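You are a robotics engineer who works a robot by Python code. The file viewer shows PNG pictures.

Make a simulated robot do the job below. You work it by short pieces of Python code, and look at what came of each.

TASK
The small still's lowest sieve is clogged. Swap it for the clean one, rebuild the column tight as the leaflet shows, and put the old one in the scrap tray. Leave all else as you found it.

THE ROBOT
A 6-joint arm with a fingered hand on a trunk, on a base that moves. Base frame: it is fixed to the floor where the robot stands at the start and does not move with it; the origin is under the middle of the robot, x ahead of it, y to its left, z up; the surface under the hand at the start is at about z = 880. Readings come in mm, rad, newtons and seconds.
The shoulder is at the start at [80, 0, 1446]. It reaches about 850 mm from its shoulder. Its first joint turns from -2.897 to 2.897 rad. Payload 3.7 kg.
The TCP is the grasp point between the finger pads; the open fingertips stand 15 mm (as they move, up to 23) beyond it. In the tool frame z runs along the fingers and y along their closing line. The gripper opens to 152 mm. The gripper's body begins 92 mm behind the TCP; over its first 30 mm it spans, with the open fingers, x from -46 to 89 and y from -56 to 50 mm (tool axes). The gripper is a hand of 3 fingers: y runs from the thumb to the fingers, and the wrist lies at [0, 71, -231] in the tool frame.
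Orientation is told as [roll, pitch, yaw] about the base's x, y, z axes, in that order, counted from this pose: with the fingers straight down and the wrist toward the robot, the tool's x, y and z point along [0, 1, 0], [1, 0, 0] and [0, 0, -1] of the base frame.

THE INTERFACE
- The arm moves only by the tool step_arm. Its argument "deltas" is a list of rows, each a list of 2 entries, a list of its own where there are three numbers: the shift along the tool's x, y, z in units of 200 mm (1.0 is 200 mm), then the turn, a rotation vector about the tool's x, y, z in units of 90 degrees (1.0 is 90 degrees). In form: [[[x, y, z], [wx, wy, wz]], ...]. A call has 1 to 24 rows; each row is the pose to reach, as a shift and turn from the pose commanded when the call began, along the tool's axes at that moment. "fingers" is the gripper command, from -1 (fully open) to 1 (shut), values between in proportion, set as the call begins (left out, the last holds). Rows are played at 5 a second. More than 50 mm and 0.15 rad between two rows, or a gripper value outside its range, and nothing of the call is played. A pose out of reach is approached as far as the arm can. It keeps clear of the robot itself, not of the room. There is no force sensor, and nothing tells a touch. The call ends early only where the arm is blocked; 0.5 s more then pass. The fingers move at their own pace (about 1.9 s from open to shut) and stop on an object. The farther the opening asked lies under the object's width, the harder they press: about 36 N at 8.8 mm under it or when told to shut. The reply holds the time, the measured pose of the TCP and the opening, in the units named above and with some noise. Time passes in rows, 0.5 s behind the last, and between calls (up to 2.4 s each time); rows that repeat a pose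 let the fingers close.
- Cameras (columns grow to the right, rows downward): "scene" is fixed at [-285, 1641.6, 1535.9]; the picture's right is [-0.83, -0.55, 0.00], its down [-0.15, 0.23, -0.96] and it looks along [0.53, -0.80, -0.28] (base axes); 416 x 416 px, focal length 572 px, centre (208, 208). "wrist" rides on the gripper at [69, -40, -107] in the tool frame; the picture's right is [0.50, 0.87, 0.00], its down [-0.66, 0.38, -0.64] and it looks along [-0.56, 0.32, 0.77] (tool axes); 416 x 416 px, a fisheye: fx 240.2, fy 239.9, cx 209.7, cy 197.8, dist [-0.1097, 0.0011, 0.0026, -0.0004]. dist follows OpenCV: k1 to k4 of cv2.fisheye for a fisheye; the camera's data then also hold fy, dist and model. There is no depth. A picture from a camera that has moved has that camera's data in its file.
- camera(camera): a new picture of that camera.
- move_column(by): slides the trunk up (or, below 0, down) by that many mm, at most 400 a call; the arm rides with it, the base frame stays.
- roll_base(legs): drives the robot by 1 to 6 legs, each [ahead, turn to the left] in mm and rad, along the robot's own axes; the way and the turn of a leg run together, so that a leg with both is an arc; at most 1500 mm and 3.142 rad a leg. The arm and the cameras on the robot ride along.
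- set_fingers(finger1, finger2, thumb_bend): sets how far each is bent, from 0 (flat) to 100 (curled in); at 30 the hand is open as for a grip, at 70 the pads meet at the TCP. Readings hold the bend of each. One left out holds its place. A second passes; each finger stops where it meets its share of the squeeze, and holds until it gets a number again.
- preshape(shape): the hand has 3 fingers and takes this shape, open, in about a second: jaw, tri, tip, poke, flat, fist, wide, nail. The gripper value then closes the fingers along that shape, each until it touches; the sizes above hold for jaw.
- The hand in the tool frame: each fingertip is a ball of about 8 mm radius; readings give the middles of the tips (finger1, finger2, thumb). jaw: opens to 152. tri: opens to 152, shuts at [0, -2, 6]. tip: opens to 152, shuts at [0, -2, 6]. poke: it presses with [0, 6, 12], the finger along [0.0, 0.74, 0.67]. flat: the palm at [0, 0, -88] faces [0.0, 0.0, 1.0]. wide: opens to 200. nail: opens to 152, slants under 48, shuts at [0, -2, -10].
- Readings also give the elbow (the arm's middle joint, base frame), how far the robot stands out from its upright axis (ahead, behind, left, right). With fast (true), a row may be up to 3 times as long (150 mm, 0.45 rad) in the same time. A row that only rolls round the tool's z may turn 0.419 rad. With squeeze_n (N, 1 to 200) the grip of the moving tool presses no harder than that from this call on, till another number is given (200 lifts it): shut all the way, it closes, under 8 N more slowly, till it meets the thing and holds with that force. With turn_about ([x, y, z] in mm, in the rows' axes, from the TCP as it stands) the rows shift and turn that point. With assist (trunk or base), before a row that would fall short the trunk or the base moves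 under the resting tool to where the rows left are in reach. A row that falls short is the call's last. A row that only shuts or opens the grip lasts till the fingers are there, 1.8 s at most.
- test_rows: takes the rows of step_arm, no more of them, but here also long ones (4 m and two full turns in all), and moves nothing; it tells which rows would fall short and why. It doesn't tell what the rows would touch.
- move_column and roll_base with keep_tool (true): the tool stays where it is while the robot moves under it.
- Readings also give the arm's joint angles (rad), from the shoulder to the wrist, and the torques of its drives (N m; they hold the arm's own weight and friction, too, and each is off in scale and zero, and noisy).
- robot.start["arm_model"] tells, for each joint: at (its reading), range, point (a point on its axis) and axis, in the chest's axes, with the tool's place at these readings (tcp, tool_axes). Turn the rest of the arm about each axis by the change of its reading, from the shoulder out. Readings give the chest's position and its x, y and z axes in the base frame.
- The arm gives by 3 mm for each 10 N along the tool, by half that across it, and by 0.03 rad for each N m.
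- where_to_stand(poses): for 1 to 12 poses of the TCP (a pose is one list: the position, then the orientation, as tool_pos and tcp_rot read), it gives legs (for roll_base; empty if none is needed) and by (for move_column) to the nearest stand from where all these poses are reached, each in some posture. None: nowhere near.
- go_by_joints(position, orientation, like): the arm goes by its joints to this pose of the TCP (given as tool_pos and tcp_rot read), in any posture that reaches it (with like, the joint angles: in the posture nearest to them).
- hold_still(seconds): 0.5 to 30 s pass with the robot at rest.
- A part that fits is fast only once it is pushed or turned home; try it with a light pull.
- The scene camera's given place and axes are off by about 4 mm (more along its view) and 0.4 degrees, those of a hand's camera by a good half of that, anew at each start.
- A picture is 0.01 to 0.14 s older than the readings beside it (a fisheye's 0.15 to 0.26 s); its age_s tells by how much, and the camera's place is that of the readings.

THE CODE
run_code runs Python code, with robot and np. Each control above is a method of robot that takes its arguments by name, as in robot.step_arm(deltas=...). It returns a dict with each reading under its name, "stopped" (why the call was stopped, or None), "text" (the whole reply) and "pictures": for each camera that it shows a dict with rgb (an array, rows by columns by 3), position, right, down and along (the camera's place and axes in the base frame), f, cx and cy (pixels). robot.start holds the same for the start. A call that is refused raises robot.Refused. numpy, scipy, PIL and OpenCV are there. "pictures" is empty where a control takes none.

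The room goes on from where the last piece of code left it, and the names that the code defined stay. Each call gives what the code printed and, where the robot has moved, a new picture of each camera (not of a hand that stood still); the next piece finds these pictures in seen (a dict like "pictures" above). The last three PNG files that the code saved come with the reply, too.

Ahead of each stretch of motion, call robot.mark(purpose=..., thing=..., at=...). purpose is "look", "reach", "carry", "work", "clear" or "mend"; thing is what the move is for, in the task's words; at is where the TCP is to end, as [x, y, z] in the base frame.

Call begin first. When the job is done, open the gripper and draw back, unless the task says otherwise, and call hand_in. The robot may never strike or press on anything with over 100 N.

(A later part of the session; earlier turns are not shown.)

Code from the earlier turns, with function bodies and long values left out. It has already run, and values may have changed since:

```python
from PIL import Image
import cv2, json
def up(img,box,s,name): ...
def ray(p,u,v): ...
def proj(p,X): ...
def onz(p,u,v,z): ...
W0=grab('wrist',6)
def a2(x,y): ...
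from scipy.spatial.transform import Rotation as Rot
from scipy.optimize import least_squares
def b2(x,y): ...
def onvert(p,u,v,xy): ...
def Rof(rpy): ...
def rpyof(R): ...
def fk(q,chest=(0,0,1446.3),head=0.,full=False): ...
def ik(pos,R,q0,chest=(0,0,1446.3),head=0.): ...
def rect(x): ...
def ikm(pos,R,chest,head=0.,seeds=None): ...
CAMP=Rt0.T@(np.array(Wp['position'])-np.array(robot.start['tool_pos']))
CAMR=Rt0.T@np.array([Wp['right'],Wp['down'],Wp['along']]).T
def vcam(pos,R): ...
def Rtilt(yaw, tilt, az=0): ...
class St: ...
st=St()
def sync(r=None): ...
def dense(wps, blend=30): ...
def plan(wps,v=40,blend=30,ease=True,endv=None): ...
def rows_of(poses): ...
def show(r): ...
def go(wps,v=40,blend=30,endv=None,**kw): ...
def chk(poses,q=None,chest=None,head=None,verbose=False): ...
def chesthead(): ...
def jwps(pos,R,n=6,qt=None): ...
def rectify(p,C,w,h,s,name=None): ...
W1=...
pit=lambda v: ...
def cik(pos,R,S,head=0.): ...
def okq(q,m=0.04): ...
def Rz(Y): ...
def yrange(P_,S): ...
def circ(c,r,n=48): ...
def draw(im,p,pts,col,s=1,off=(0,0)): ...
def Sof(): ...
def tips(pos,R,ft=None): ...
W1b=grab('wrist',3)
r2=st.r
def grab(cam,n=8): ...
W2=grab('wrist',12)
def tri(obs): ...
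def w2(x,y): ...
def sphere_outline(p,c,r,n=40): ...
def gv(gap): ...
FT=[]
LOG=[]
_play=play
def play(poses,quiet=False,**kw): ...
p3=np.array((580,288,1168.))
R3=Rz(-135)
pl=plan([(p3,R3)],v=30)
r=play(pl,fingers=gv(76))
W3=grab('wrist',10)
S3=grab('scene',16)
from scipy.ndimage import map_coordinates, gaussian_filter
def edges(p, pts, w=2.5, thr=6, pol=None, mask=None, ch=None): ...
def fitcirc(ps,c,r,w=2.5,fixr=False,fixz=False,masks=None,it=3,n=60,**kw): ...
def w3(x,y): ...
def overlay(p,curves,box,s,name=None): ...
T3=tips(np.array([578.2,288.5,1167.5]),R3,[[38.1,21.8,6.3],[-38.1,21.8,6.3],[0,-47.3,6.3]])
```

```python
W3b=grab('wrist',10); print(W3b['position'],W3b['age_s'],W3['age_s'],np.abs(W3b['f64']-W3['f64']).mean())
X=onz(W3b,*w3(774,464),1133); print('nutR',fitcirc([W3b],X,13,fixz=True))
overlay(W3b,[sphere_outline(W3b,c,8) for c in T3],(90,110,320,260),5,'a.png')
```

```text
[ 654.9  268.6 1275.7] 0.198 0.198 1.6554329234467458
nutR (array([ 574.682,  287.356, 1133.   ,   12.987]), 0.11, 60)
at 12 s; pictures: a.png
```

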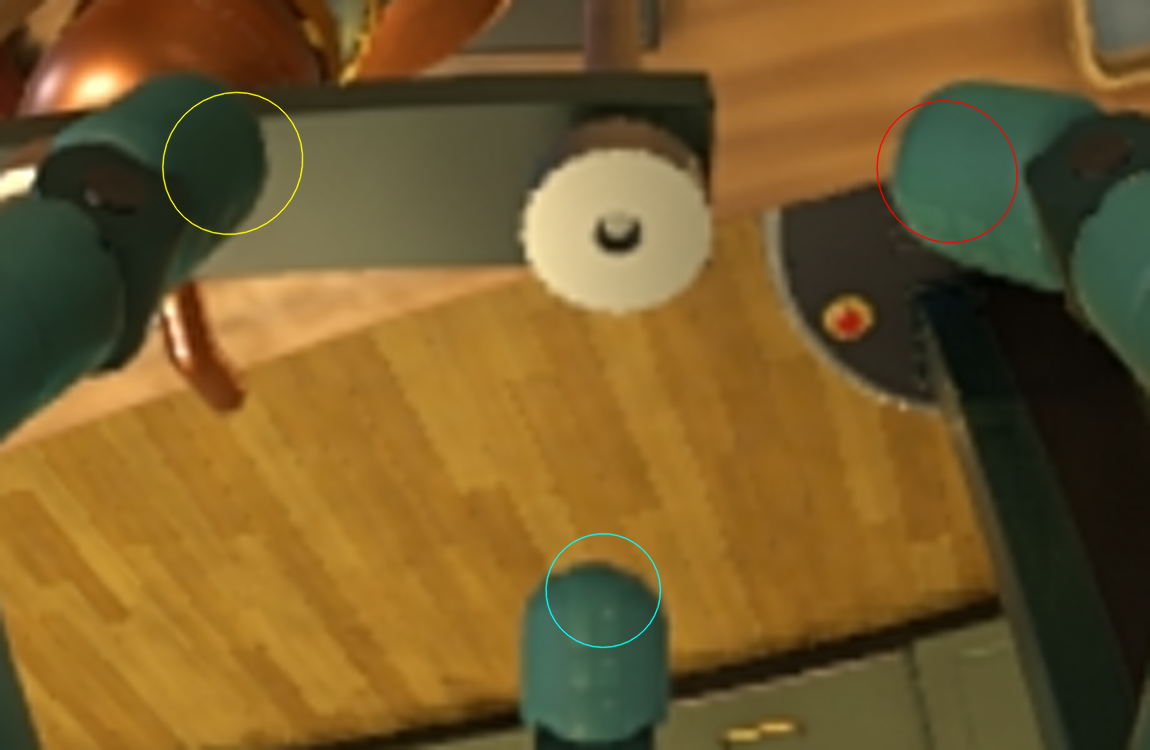

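```python
def hold(t=.5):
    r=robot.hold_still(seconds=t); st.r=r; FT.append((r['bend'],r['fingertips'],r['finger_gap'])); return r
r=hold(); show(r); print(r['fingertips'])
W3b=grab('wrist',10); print(W3b['position'],W3b['age_s'],np.abs(W3b['f64']-W3['f64']).mean())
X=onz(W3b,*w3(774,464),1133); print('nutR',fitcirc([W3b],X,13,fixz=True))
T3=tips(np.array([578.2,288.5,1167.5]),R3,r['fingertips'])
overlay(W3b,[sphere_outline(W3b,c,8) for c in T3],(90,110,320,260),5,'a.png')
```

```text
t 12.7 pos [577.4, 289.2, 1167.6] rot [   0.2   -0.1 -135. ] gap 75.3 bend [50.0, 50.0, 50.0] stopped None
   q [-0.49, 0.829, 0.0, 1.37, 0.185, -1.525, 2.902] err [-2.6  1.2 -0.4] [-0.16 -0.08  0.01] chest [-0.8, -0.1, 1477.4]
[[40.0, 23.2, 5.6], [-39.2, 23.1, 6.1], [0.3, -45.4, 5.4]]
[ 654.9  268.9 1275.7] 0.205 3.7810496794871793
nutR (array([ 575.185,  287.959, 1133.   ,   13.013]), 0.11, 60)
at 13 s; pictures: scene, wrist, a.png
```

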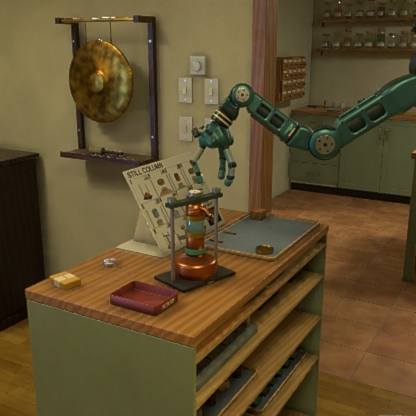

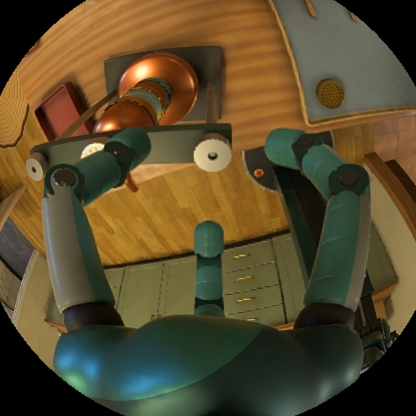

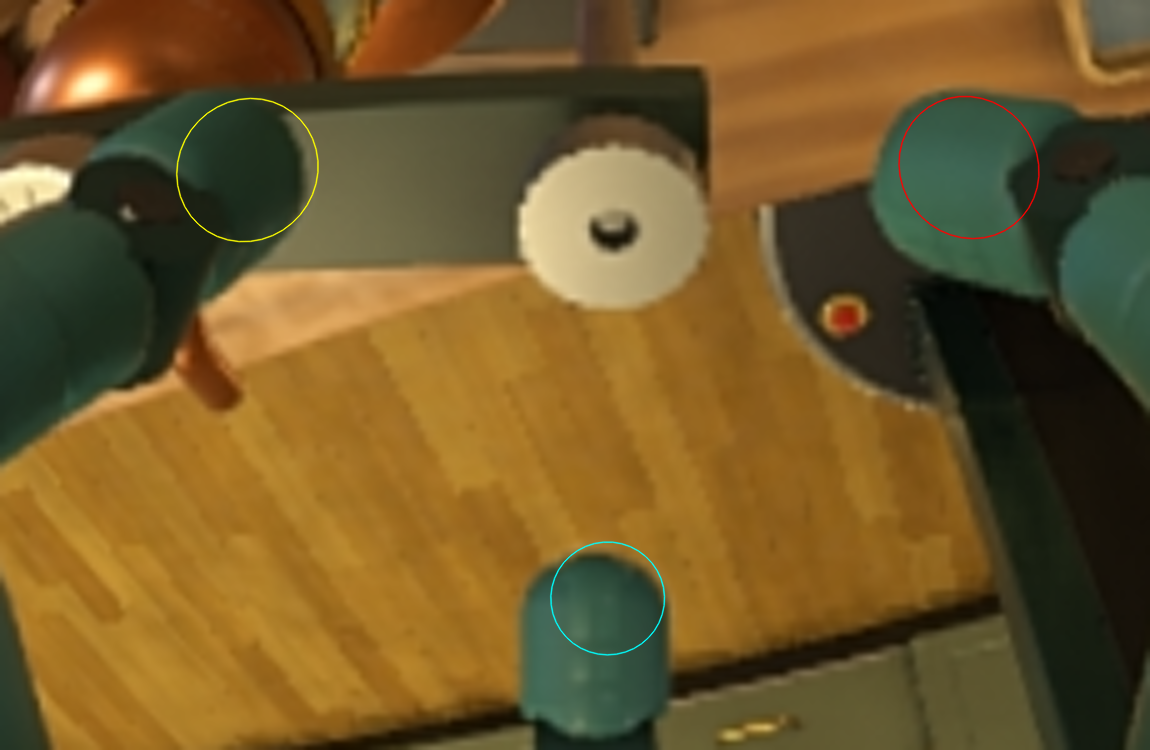

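```python
S3=grab('scene',24)
P3=np.array([577.5,289.1,1167.6]); T3=tips(P3,R3,[[39.4,22.8,6],[-39.4,22.8,6],[0,-45.6,6]])
def prof(p,u,v0,v1,w=.6):
    vs=np.arange(v0,v1,.05); F=p['f64']
    pr=np.mean([np.stack([map_coordinates(F[...,c],[vs,np.full_like(vs,u+du)],order=3) for c in range(3)],-1) for du in(-w,0,w)],0)
    g=np.linalg.norm(np.gradient(pr,.05,axis=0),axis=1); pk=[i for i in range(1,len(g)-1) if g[i]>g[i-1] and g[i]>=g[i+1] and g[i]>8]
    return [(round(vs[i],2),round(g[i])) for i in pk]
for c in T3:
    o=proj(S3,sphere_outline(S3,c,8,200)); k=o[:,1].argmax(); print('tip',o[k],prof(S3,o[k,0]-.4,o[k,1]-3,o[k,1]+3))
for c,rr in [((575.2,288,1133),13),((616.5,447,1133),13),((596.3,367.3,1137),17.7)]:
    o=proj(S3,circ(c,rr,200)); k=o[:,1].argmin(); k2=o[:,1].argmax(); print('top',o[k],o[k2],prof(S3,o[k,0]-1,o[k,1]-3,o[k,1]+14,1))
overlay(S3,[sphere_outline(S3,c,8) for c in T3]+[circ((575.2,288,1133),13),circ((575.2,288,1121),13),circ((616.5,447,1133),13),circ((616.5,447,1121),13),circ((596.3,367.3,1137),17.7)],(160,160,240,220),14,'b.png')
overlay(W3b,[circ((575.2,288,1133),13),circ((575.2,288,1121),13)],(170,115,250,185),12,'a.png')
```

```text
tip [221.242 177.938] [(np.float64(175.79), 21), (np.float64(177.19), 31), (np.float64(179.29), 99), (np.float64(180.84), 19)]
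tip [227.461 184.135] [(np.float64(184.24), 26), (np.float64(186.14), 82)]
tip [200.971 182.079] [(np.float64(181.33), 23), (np.float64(183.13), 54)]
top [217.264 187.138] [217.415 189.331] [(np.float64(187.04), 43), (np.float64(189.49), 12), (np.float64(192.39), 32), (np.float64(194.44), 9), (np.float64(197.74), 34)]
top [173.171 196.895] [172.615 199.398] [(np.float64(195.05), 10), (np.float64(196.45), 32), (np.float64(197.6), 9), (np.float64(198.65), 20), (np.float64(202.4), 36), (np.float64(204.6), 19), (np.float64(208.35), 28), (np.float64(210.7), 12)]
top [195.86  190.034] [195.613 193.191] [(np.float64(188.08), 14), (np.float64(189.38), 136), (np.float64(190.58), 78), (np.float64(191.48), 45), (np.float64(192.73), 127), (np.float64(194.83), 10), (np.float64(196.53), 37), (np.float64(199.53), 16)]
at 13 s; pictures: b.png, a.png
```

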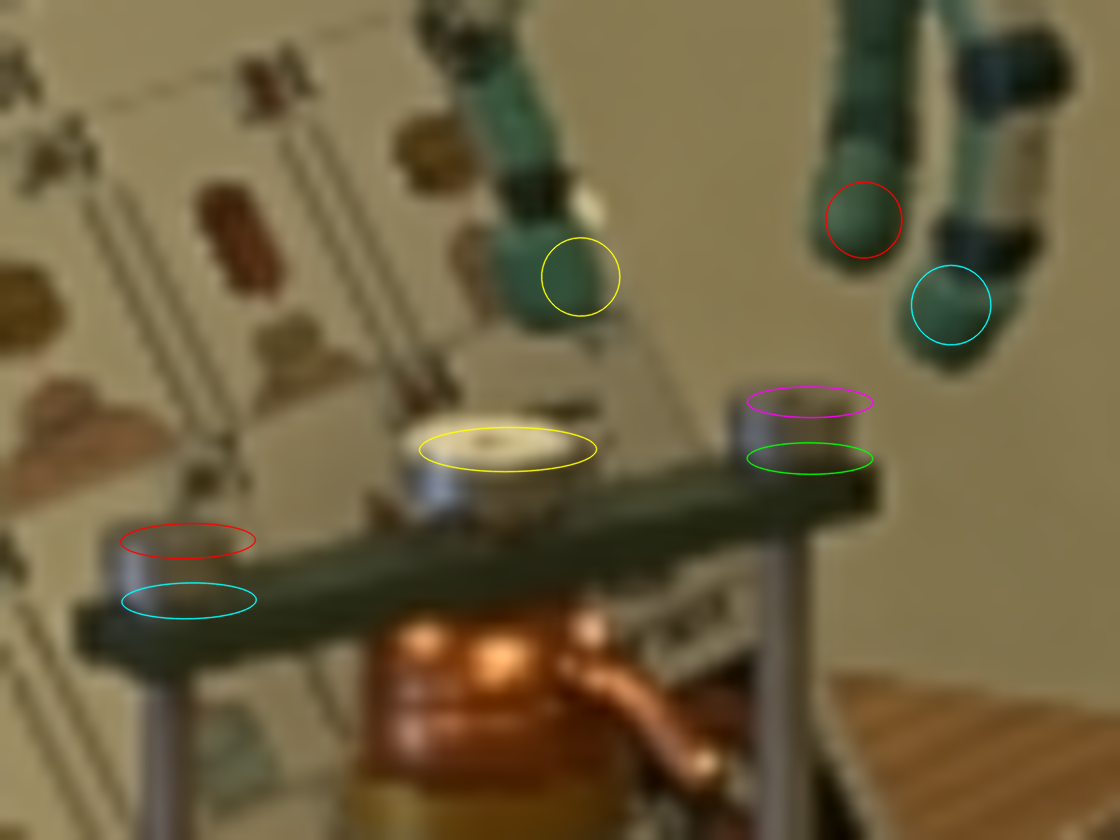

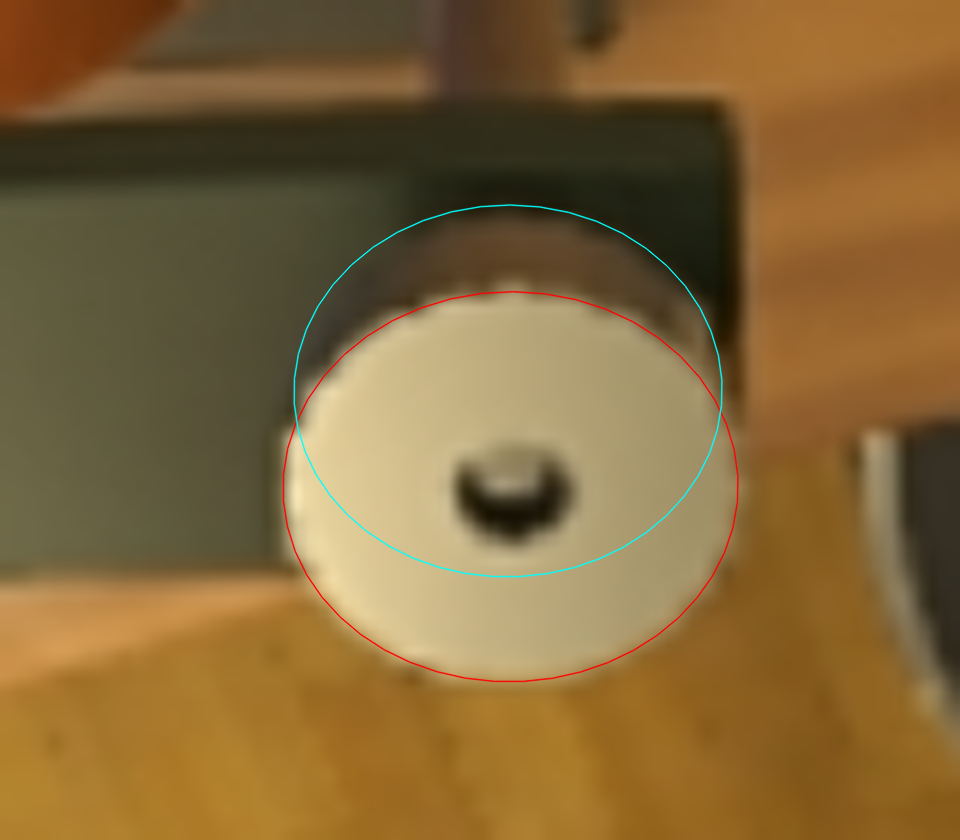

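```python
st.pos=np.array([577.5,289.1,1167.6])
def settle(pl,n=2): return pl+[pl[-1]]*n
NR=np.array([575.4,287.8])
r=play(settle(plan([((*NR,1142),R3)],v=10)),fingers=gv(44)); print(r['fingertips'],r['joint torques'])
W4=grab('wrist',10); S4=grab('scene',24); print(W4['position'])
for z in (1130,1133,1136): print(fitcirc([W3b],(575.2+(z-1133)*.56,288,z),13,fixz=True),fitcirc([W4],(575.2+(z-1133)*.7,288,z),13,fixz=True,w=3.5))
T4=tips(st.pos,R3,r['fingertips'])
overlay(W4,[circ((575.2,288,1133),13),circ((575.2,288,1121),13)]+[sphere_outline(W4,c,8) for c in T4],(120,70,300,220),6,'a.png')
up(S4['rgb'],(190,165,240,210),20,'b.png')
```

```text
t 14.3 pos [577.5, 288.1, 1141.0] rot [   0.2   -0.1 -135. ] gap 42.3 bend [58.0, 59.0, 59.0] stopped None
   q [-0.489, 0.789, 0.0, 1.349, 0.187, -1.463, 2.89] err [ 2.1  0.3 -1. ] [-0.16 -0.08  0.01] chest [-0.6, 0.1, 1477.4]
[[26.0, 14.5, 5.8], [-26.8, 15.1, 6.0], [-0.6, -30.3, 6.3]] [1.14, 14.92, 0.73, 1.29, 0.06, 0.69, -0.01]
[ 654.1  267.4 1248. ]
(array([ 573.51 ,  288.356, 1130.   ,   13.286]), 0.12, 60) (array([ 574.403,  287.586, 1130.   ,   13.111]), 0.1, 60)
(array([ 575.181,  287.953, 1133.   ,   13.014]), 0.11, 60) (array([ 576.429,  287.073, 1133.   ,   12.777]), 0.11, 60)
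(array([ 576.868,  287.557, 1136.   ,   12.741]), 0.11, 60) (array([ 578.452,  286.569, 1136.   ,   12.446]), 0.1, 60)
at 14 s; pictures: scene, wrist, a.png, b.png
```

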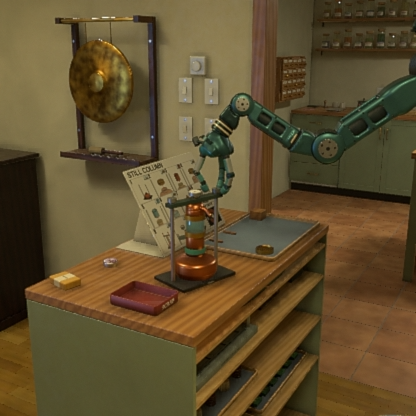

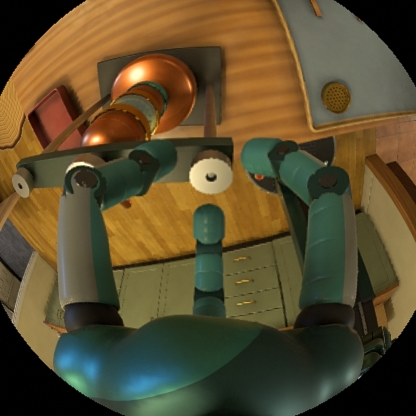

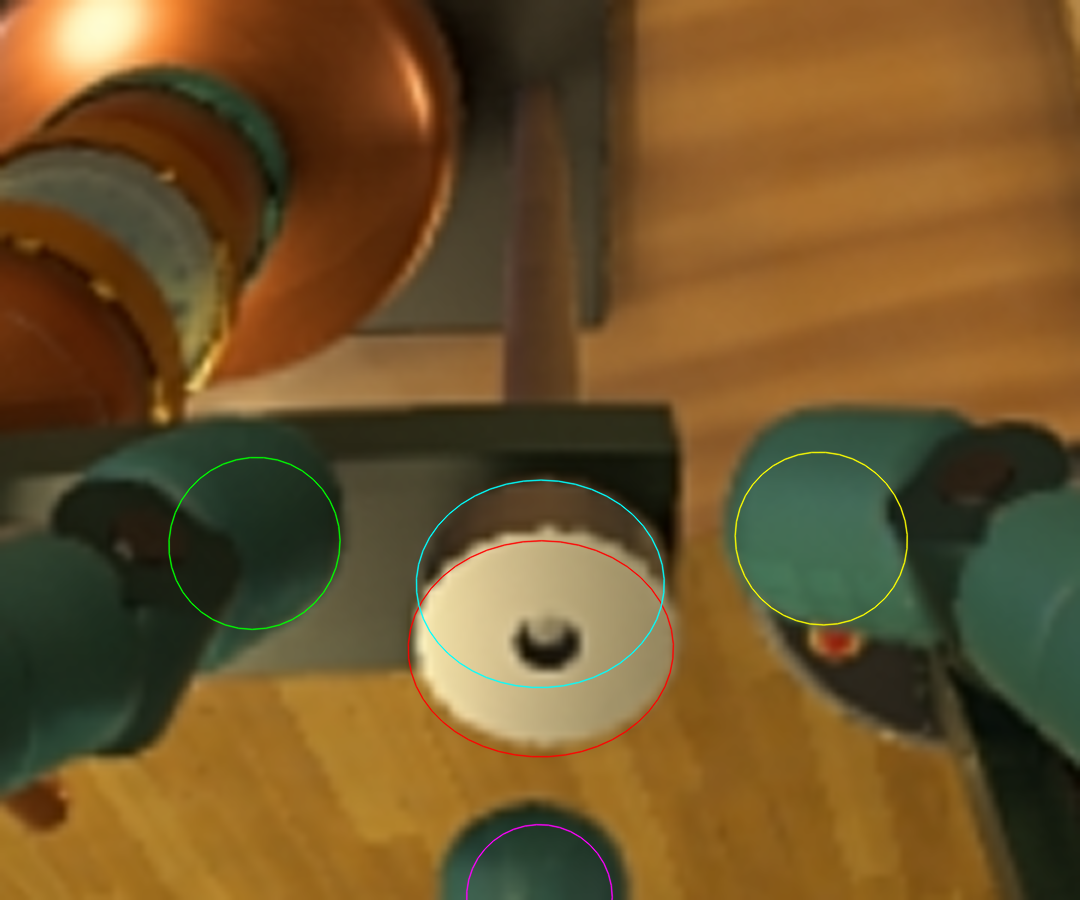

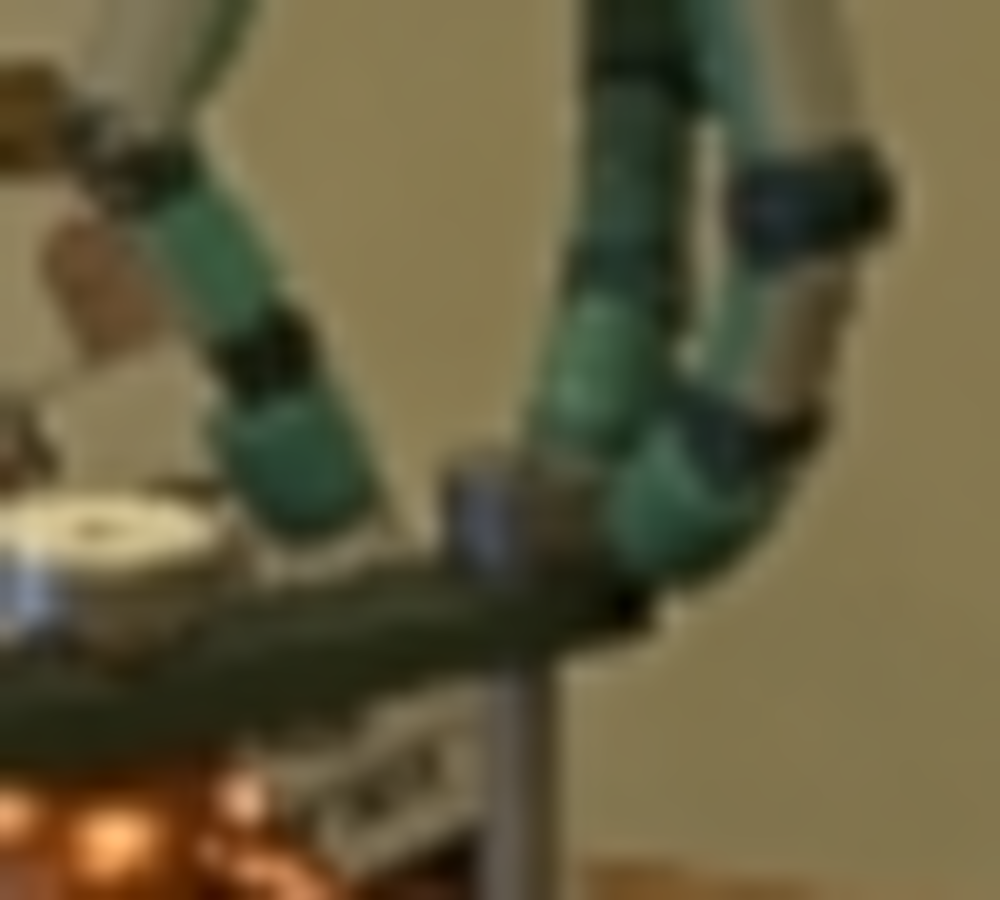

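```python
def camtcp(p): # TCP pose from the camera's data
    M=np.array([p['right'],p['down'],p['along']]).T; R=M@CAMR.T; return np.array(p['position'])-R@CAMP,R
CAMP=np.array([69,-40,-107.])
st.pos=np.array([577.9,286.7,1142.4])
r=play(settle(plan([((575.8,286.7,1134.5),R3)],v=3)),fingers=gv(34)); print(r['fingertips'],r['joint torques'])
W5=grab('wrist',10); S5=grab('scene',24); print(W4['position'],W5['position'])
for z in (1127,1130,1133): print(fitcirc([W4],(576.4+(z-1133)*.7,287,z),13,fixz=True),fitcirc([W5],(576.4+(z-1133)*.7,287,z),13,fixz=True,w=3.5))
T5=tips(camtcp(W5)[0],R3,r['fingertips'])
overlay(W5,[circ((576.4,287,1133),12.8),circ((576.4,287,1123),12.8)]+[sphere_outline(W5,c,8) for c in T5],(120,70,300,220),6,'a.png')
up(S5['rgb'],(190,165,240,210),20,'b.png')
```

```text
t 16.3 pos [575.3, 287.9, 1137.0] rot [   0.2    0.5 -135.2] gap 33.9 bend [61.0, 61.0, 61.0] stopped None
   q [-0.49, 0.773, 0.0, 1.358, 0.188, -1.45, 2.889] err [-0.5  1.2  2.5] [ 0.2  -0.45 -0.16] chest [0.1, -0.2, 1477.3]
[[22.4, 12.9, 5.6], [-22.5, 12.5, 6.5], [-0.2, -25.0, 6.5]] [1.11, 11.64, 0.11, 0.29, 0.01, -0.13, -0.01]
[ 654.1  267.4 1248. ] [ 652.6  266.7 1245. ]
(array([ 572.377,  288.102, 1127.   ,   13.439]), 0.1, 60) (array([ 571.954,  289.208, 1127.   ,   13.663]), 0.18, 58)
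(array([ 574.406,  287.58 , 1130.   ,   13.112]), 0.1, 60) (array([ 574.005,  288.628, 1130.   ,   13.312]), 0.15, 58)
(array([ 576.429,  287.068, 1133.   ,   12.777]), 0.1, 60) (array([ 576.051,  288.051, 1133.   ,   12.971]), 0.15, 58)
at 16 s; pictures: scene, wrist, a.png, b.png
```

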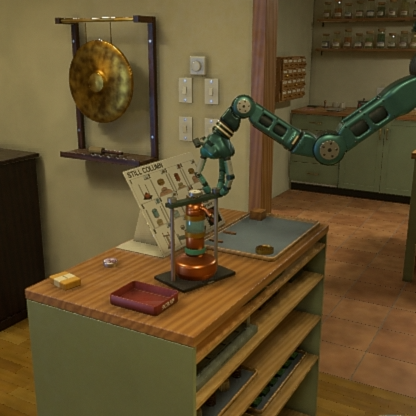

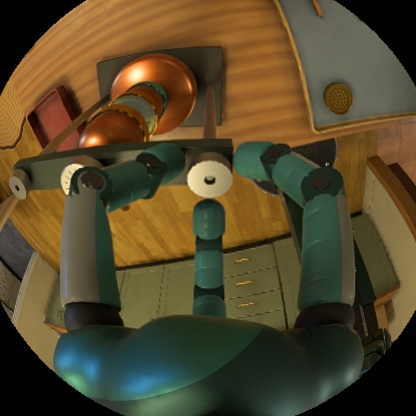

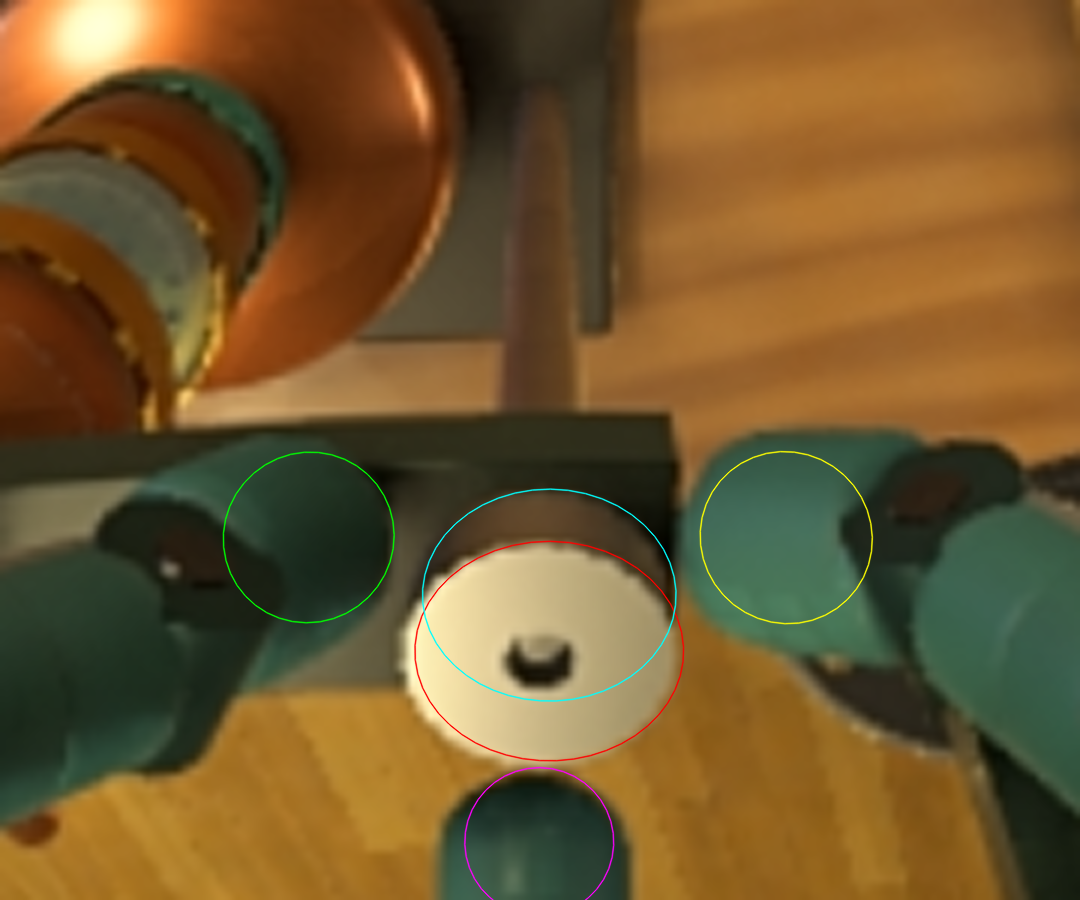

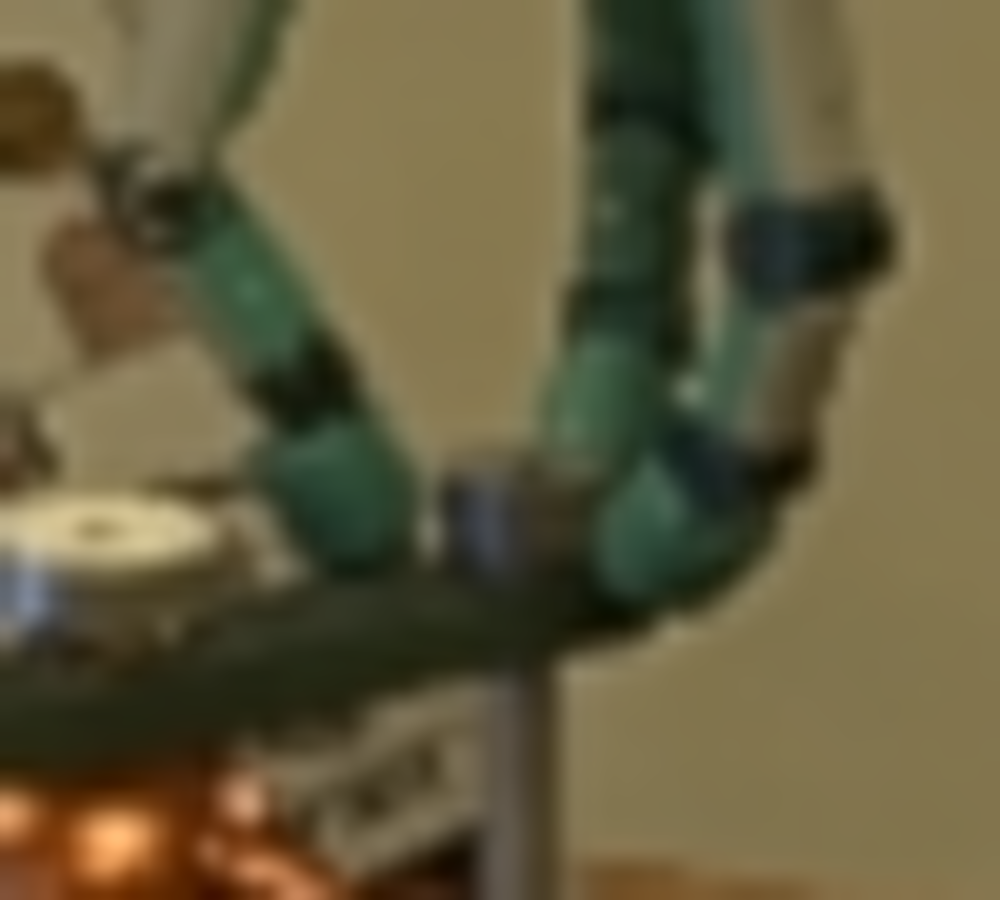

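```python
def tipc(ft,rad=None):
    ft=np.array(ft)[:,:2]; A=2*(ft[1:]-ft[0]); b=(ft[1:]**2).sum(1)-(ft[0]**2).sum(); c=np.linalg.solve(A,b); return c,np.linalg.norm(ft[0]-c)-8
def info(r):
    c,rad=tipc(r['fingertips']); Rm=Rof(r['tcp_rot'])
    print('   tips',r['fingertips'],'centre',c.round(1),'dia',round(2*rad,1),'world',(np.array(r['tool_pos'])+Rm@np.r_[c,6]).round(1),'tq',r['joint torques'])
robot.mark(purpose='work',thing='near nut',at=[576,287,1138])
r=play([(np.array([576.0,286.7,1138.2]),R3)]*4,fingers=1); info(r)
W6=grab('wrist',10); print(W6['position'],fitcirc([W6],(576.4,287,1133),13,fixz=True,w=3.5))
up(W6['rgb'],(120,70,300,220),6,'a.png')
```

```text
t 17.6 pos [573.4, 287.7, 1137.5] rot [   0.2    0.  -134.9] gap 20.2 bend [63.0, 69.0, 64.0] stopped None
   q [-0.492, 0.775, 0.0, 1.36, 0.185, -1.459, 2.894] err [-2.6  1.  -0.7] [-0.12 -0.12  0.07] chest [-0.6, 0.3, 1477.3]
   tips [[18.6, 11.0, 6.1], [-9.8, 6.2, 5.5], [-0.6, -18.4, 5.5]] centre [ 6.2 -1.8] dia 19.8 world [ 579.1  284.6 1131.5] tq [1.84, 13.88, 0.61, 1.92, -0.59, 0.41, -0.08]
[ 651.8  269.1 1244.3] (array([ 576.555,  288.851, 1133.   ,   12.918]), 0.11, 52)
at 18 s; pictures: scene, wrist, a.png
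```

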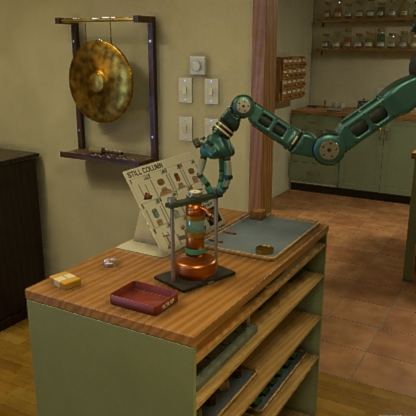

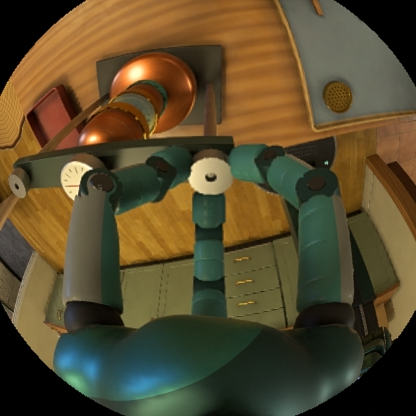

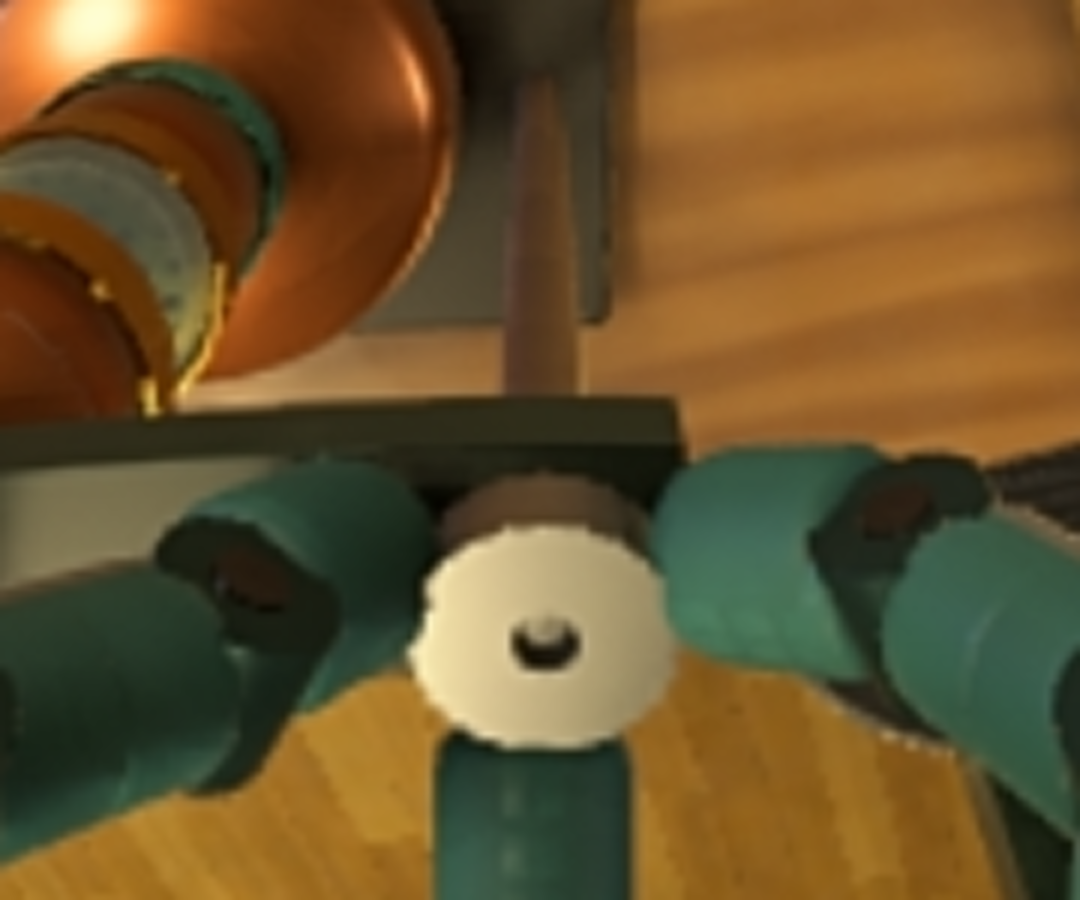

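```python
r=hold(); show(r); info(r)
W6b=grab('wrist',10); S6=grab('scene',24); print(W6b['position'],fitcirc([W6b],(576.4,287,1133),13,fixz=True,w=3.5))
T6=tips(camtcp(W6b)[0],R3,r['fingertips'])
a=overlay(W5,[sphere_outline(W5,c,8) for c in T5],(110,120,310,330),3.5); b=overlay(W6b,[sphere_outline(W6b,c,8) for c in T6],(110,120,310,330),3.5)
Image.fromarray(np.hstack([a,b])).save('a.png')
up(S6['rgb'],(190,165,240,210),20,'b.png')
```

```text
t 18.1 pos [573.0, 288.0, 1137.2] rot [   0.3    0.  -135. ] gap 21.0 bend [63.0, 69.0, 64.0] stopped None
   q [-0.494, 0.775, 0.0, 1.36, 0.183, -1.457, 2.894] err [-3.   1.3 -1. ] [-0.2  -0.2  -0.05] chest [-0.8, 0.5, 1477.3]
   tips [[18.6, 11.0, 6.1], [-9.8, 6.2, 5.5], [0.1, -16.9, 4.6]] centre [ 6.  -0.7] dia 18.4 world [ 577.7  284.3 1131.2] tq [3.1, 15.26, 0.37, 1.61, -0.58, 0.22, -0.26]
[ 651.4  269.6 1244.1] (array([ 576.404,  288.159, 1133.   ,   12.967]), 0.12, 40)
at 18 s; pictures: scene, wrist, a.png, b.png
```

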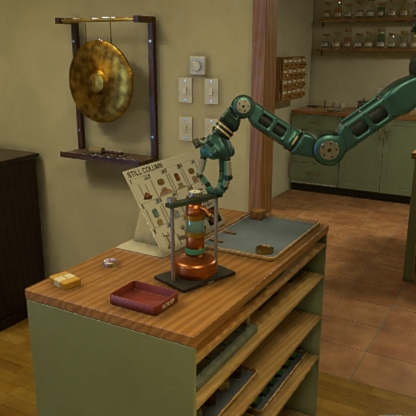

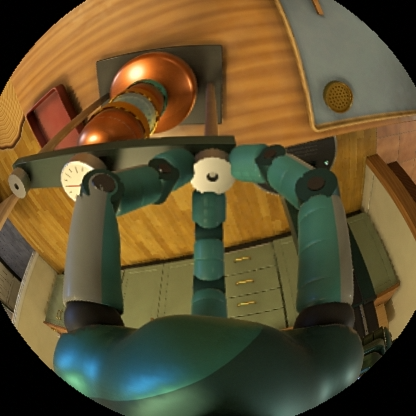

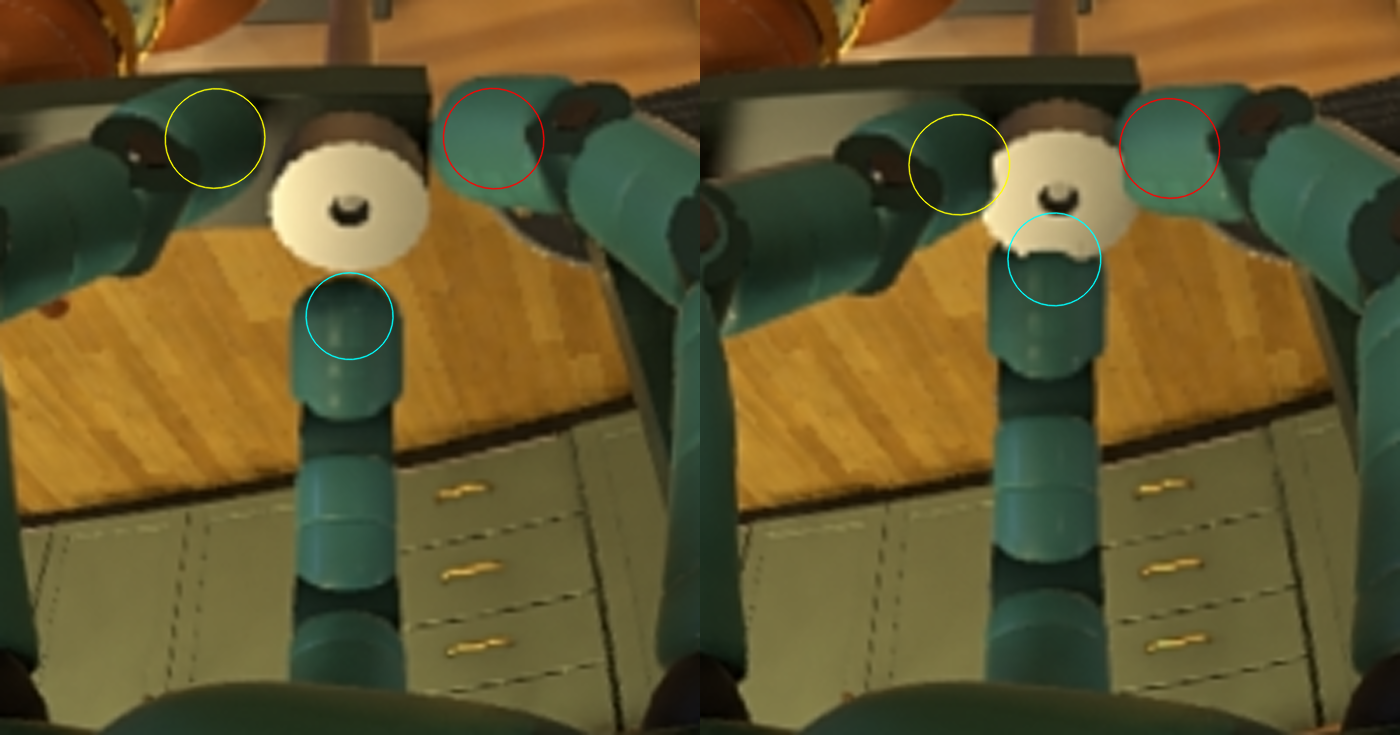

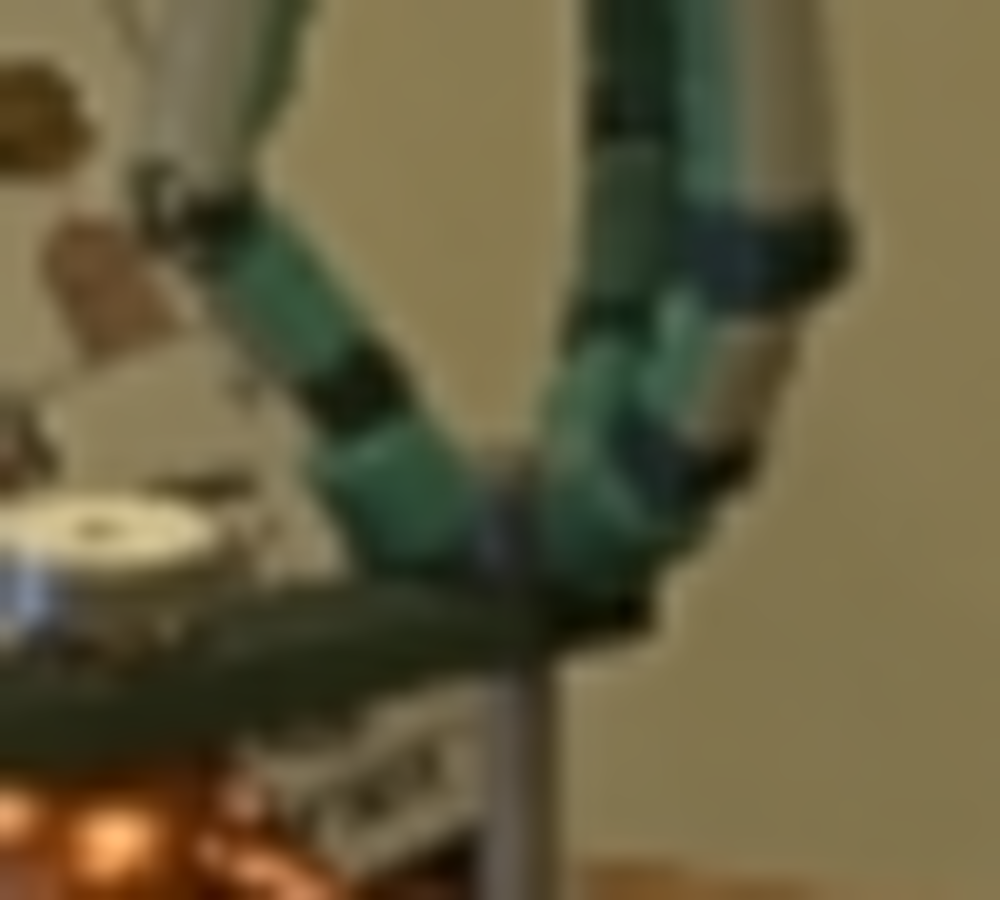

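```python
def yawof(R): return np.degrees(np.arctan2(R[1,1],R[0,1]))
def turnposes(c,dY,dz=0,step=12,ease=True,p0=None,R0_=None):
    p0=st.pos if p0 is None else np.array(p0,float); R0_=st.R if R0_ is None else R0_
    n=max(1,int(np.ceil(abs(dY)/step+(1 if ease else 0))))
    w=np.ones(n)
    if ease and n>2: w[0]=w[-1]=.5
    f=np.cumsum(w)/w.sum(); c=np.array([c[0],c[1],0.]); out=[]
    for x in f:
        Z=Rot.from_euler('z',dY*x,degrees=True).as_matrix(); out.append((c+Z@(p0-c)+[0,0,dz*x],Z@R0_))
    return out
r=play(turnposes((576.6,287.2),24,step=6,p0=(575.0,287.2,1138.4))); info(r)
W7=grab('wrist',10); S7=grab('scene',24); print(W7['position'],fitcirc([W7],(576.4,287,1133),13,fixz=True,w=3.5))
up(W7['rgb'],(110,60,310,230),5,'a.png')
Image.fromarray(np.hstack([cv2.resize(S['rgb'][170:300,145:245],None,fx=6,fy=6,interpolation=cv2.INTER_CUBIC) for S in (S3,S7)])).save('b.png')
def shift(A,B,box):
    x0,y0,x1,y1=box; a=A['f64'][y0:y1,x0:x1].mean(2).astype(np.float32); b=B['f64'][y0:y1,x0:x1].mean(2).astype(np.float32)
    M=np.eye(2,3,dtype=np.float32); cc,M=cv2.findTransformECC(a,b,M,cv2.MOTION_TRANSLATION,(3,100,1e-6),None,1); return M[:,2].round(2)
def stillmoved(S): print('still shift px: baseL',shift(S3,S,(148,266,172,290)),'baseR',shift(S3,S,(218,262,242,286)),'baseF',shift(S3,S,(174,280,198,298)))
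stillmoved(S7)
```

```text
t 19.5 pos [573.0, 286.3, 1136.0] rot [   0.2   -0.1 -110.9] gap 20.6 bend [63.0, 69.0, 64.0] stopped None
   q [-0.443, 0.815, 0.0, 1.272, 0.457, -1.546, 2.494] err [-2.1 -0.2 -2.4] [-0.11 -0.14  0.13] chest [-0.3, -0.3, 1477.2]
   tips [[18.8, 10.7, 5.3], [-9.8, 6.2, 5.5], [0.1, -16.9, 4.6]] centre [ 5.9 -0.7] dia 18.4 world [ 578.8  284.8 1130. ] tq [0.58, 17.85, 0.61, 1.99, 0.39, 1.24, -0.2]
[ 651.4  299.9 1244.1] (array([ 575.   ,  285.586, 1133.   ,   12.955]), 0.19, 43)
still shift px: baseL [ 0.05 -0.01] baseR [-0.01 -0.  ] baseF [-0.01 -0.01]
at 19 s; pictures: scene, wrist, a.png, b.png
```

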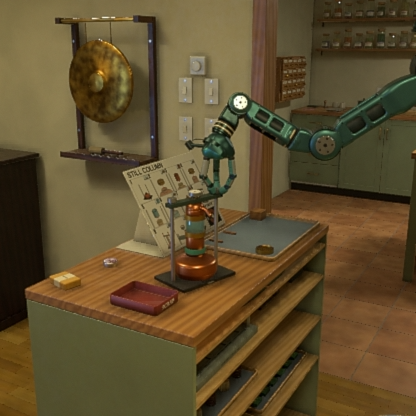

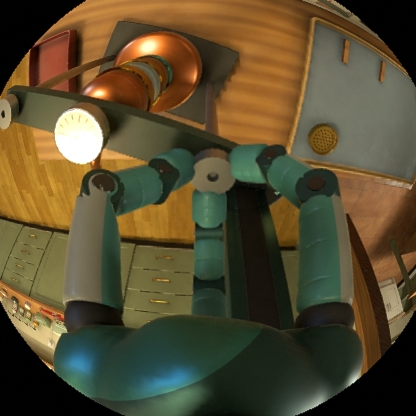

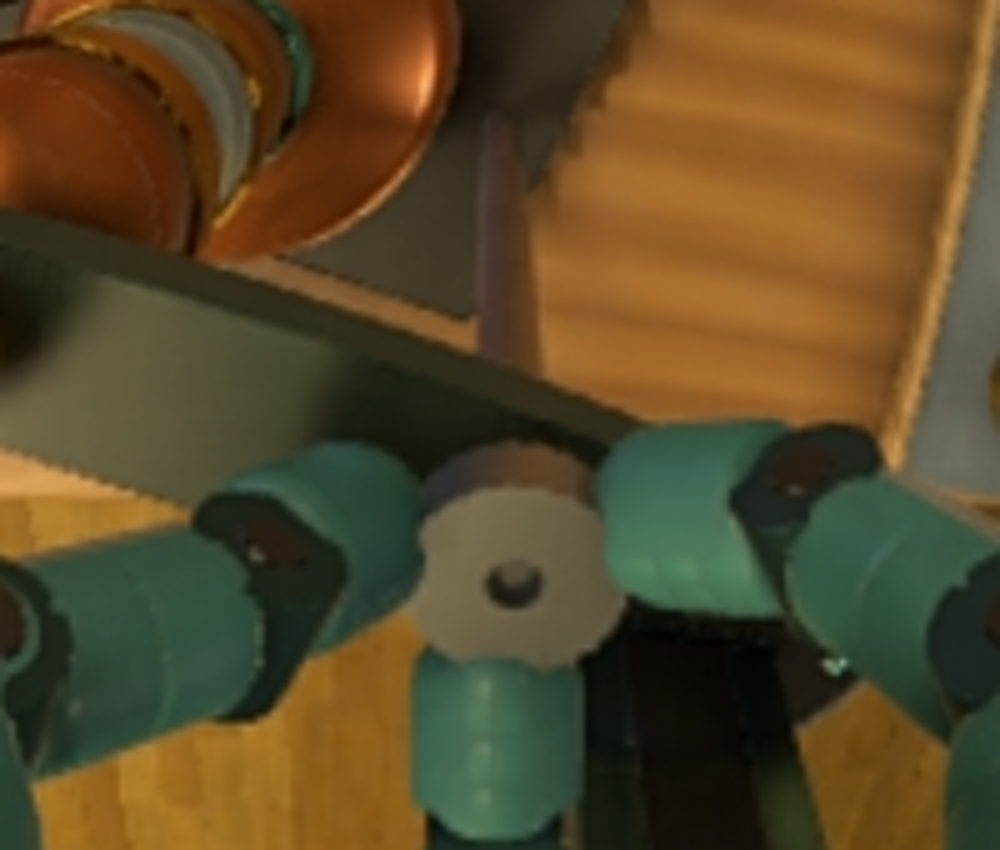

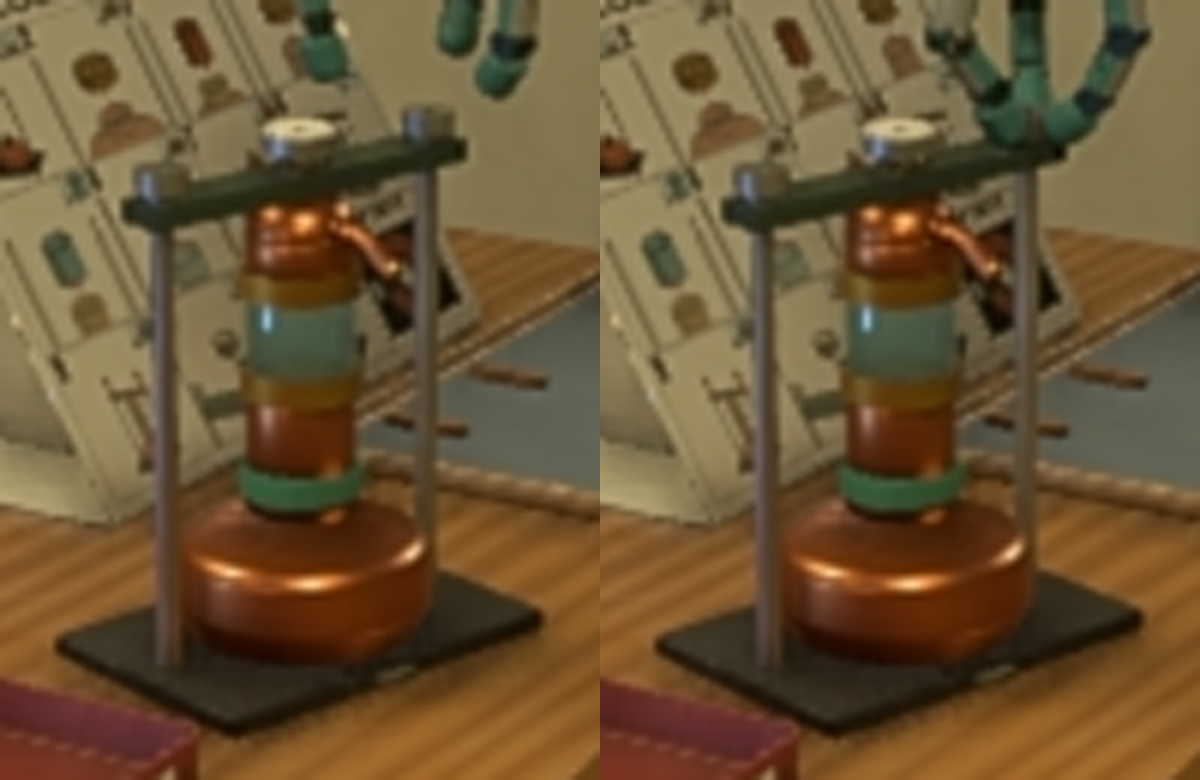

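```python
r=play(turnposes((576.4,287.0),57,step=10,dz=0.0)); info(r)
W8=grab('wrist',10); print(W8['position'],fitcirc([W8],(576.4,287,1133),13,fixz=True,w=3.5))
NR=np.array([576.3,287.0])
pl=[(np.r_[NR,1139.0],st.R)]*2+turnposes(NR,-80,step=20,p0=np.r_[NR,1139.0])
r=play(pl+[pl[-1]],fingers=gv(38)); info(r)
W9=grab('wrist',10); S9=grab('scene',24); print(W9['position'],fitcirc([W9],(576.4,287,1133),13,fixz=True,w=3.5)); stillmoved(S9)
Image.fromarray(np.hstack([cv2.resize(W['rgb'][125:215,175:245],None,fx=7,fy=7,interpolation=cv2.INTER_CUBIC) for W in (W5,W8,W9)])).save('a.png')
```

```text
t 21.5 pos [574.8, 282.1, 1136.6] rot [ -0.3  -0.1 -53.9] gap 21.1 bend [63.0, 69.0, 64.0] stopped None
   q [-0.4, 1.098, 0.0, 0.66, 0.709, -1.864, 1.52] err [-1.3 -3.6 -1.8] [-0.21  0.2   0.08] chest [0.2, -2.6, 1476.2]
   tips [[18.8, 10.7, 5.3], [-9.8, 6.2, 5.5], [0.1, -16.9, 4.6]] centre [ 5.9 -0.7] dia 18.4 world [ 579.2  286.2 1130.6] tq [-3.97, 18.73, 0.33, 2.93, 2.17, 1.3, -0.7]
[ 607.8  354.9 1245.8] (array([ 575.875,  287.522, 1133.   ,   13.446]), 0.39, 15)
t 23.3 pos [575.0, 287.9, 1138.7] rot [  -0.3    0.2 -134. ] gap 38.2 bend [60.0, 60.0, 60.0] stopped None
   q [-0.483, 0.78, 0.0, 1.353, 0.209, -1.459, 2.873] err [-1.3  0.9 -0.3] [0.36 0.13 0.04] chest [0.9, 0.3, 1477.1]
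   tips [[23.4, 13.3, 6.0], [-24.7, 14.6, 6.3], [0.2, -26.5, 5.6]] centre [-1.   0.9] dia 38.8 world [ 573.7  288.  1132.7] tq [0.62, 15.04, 0.36, 1.45, 0.1, 0.82, 0.03]
[ 653.5  266.7 1244.4] (array([ 576.44 ,  286.343, 1133.   ,   12.869]), 0.11, 60)
still shift px: baseL [ 0.03 -0.02] baseR [ 0.01 -0.  ] baseF [-0.01 -0.  ]
at 23 s; pictures: scene, wrist, a.png
```

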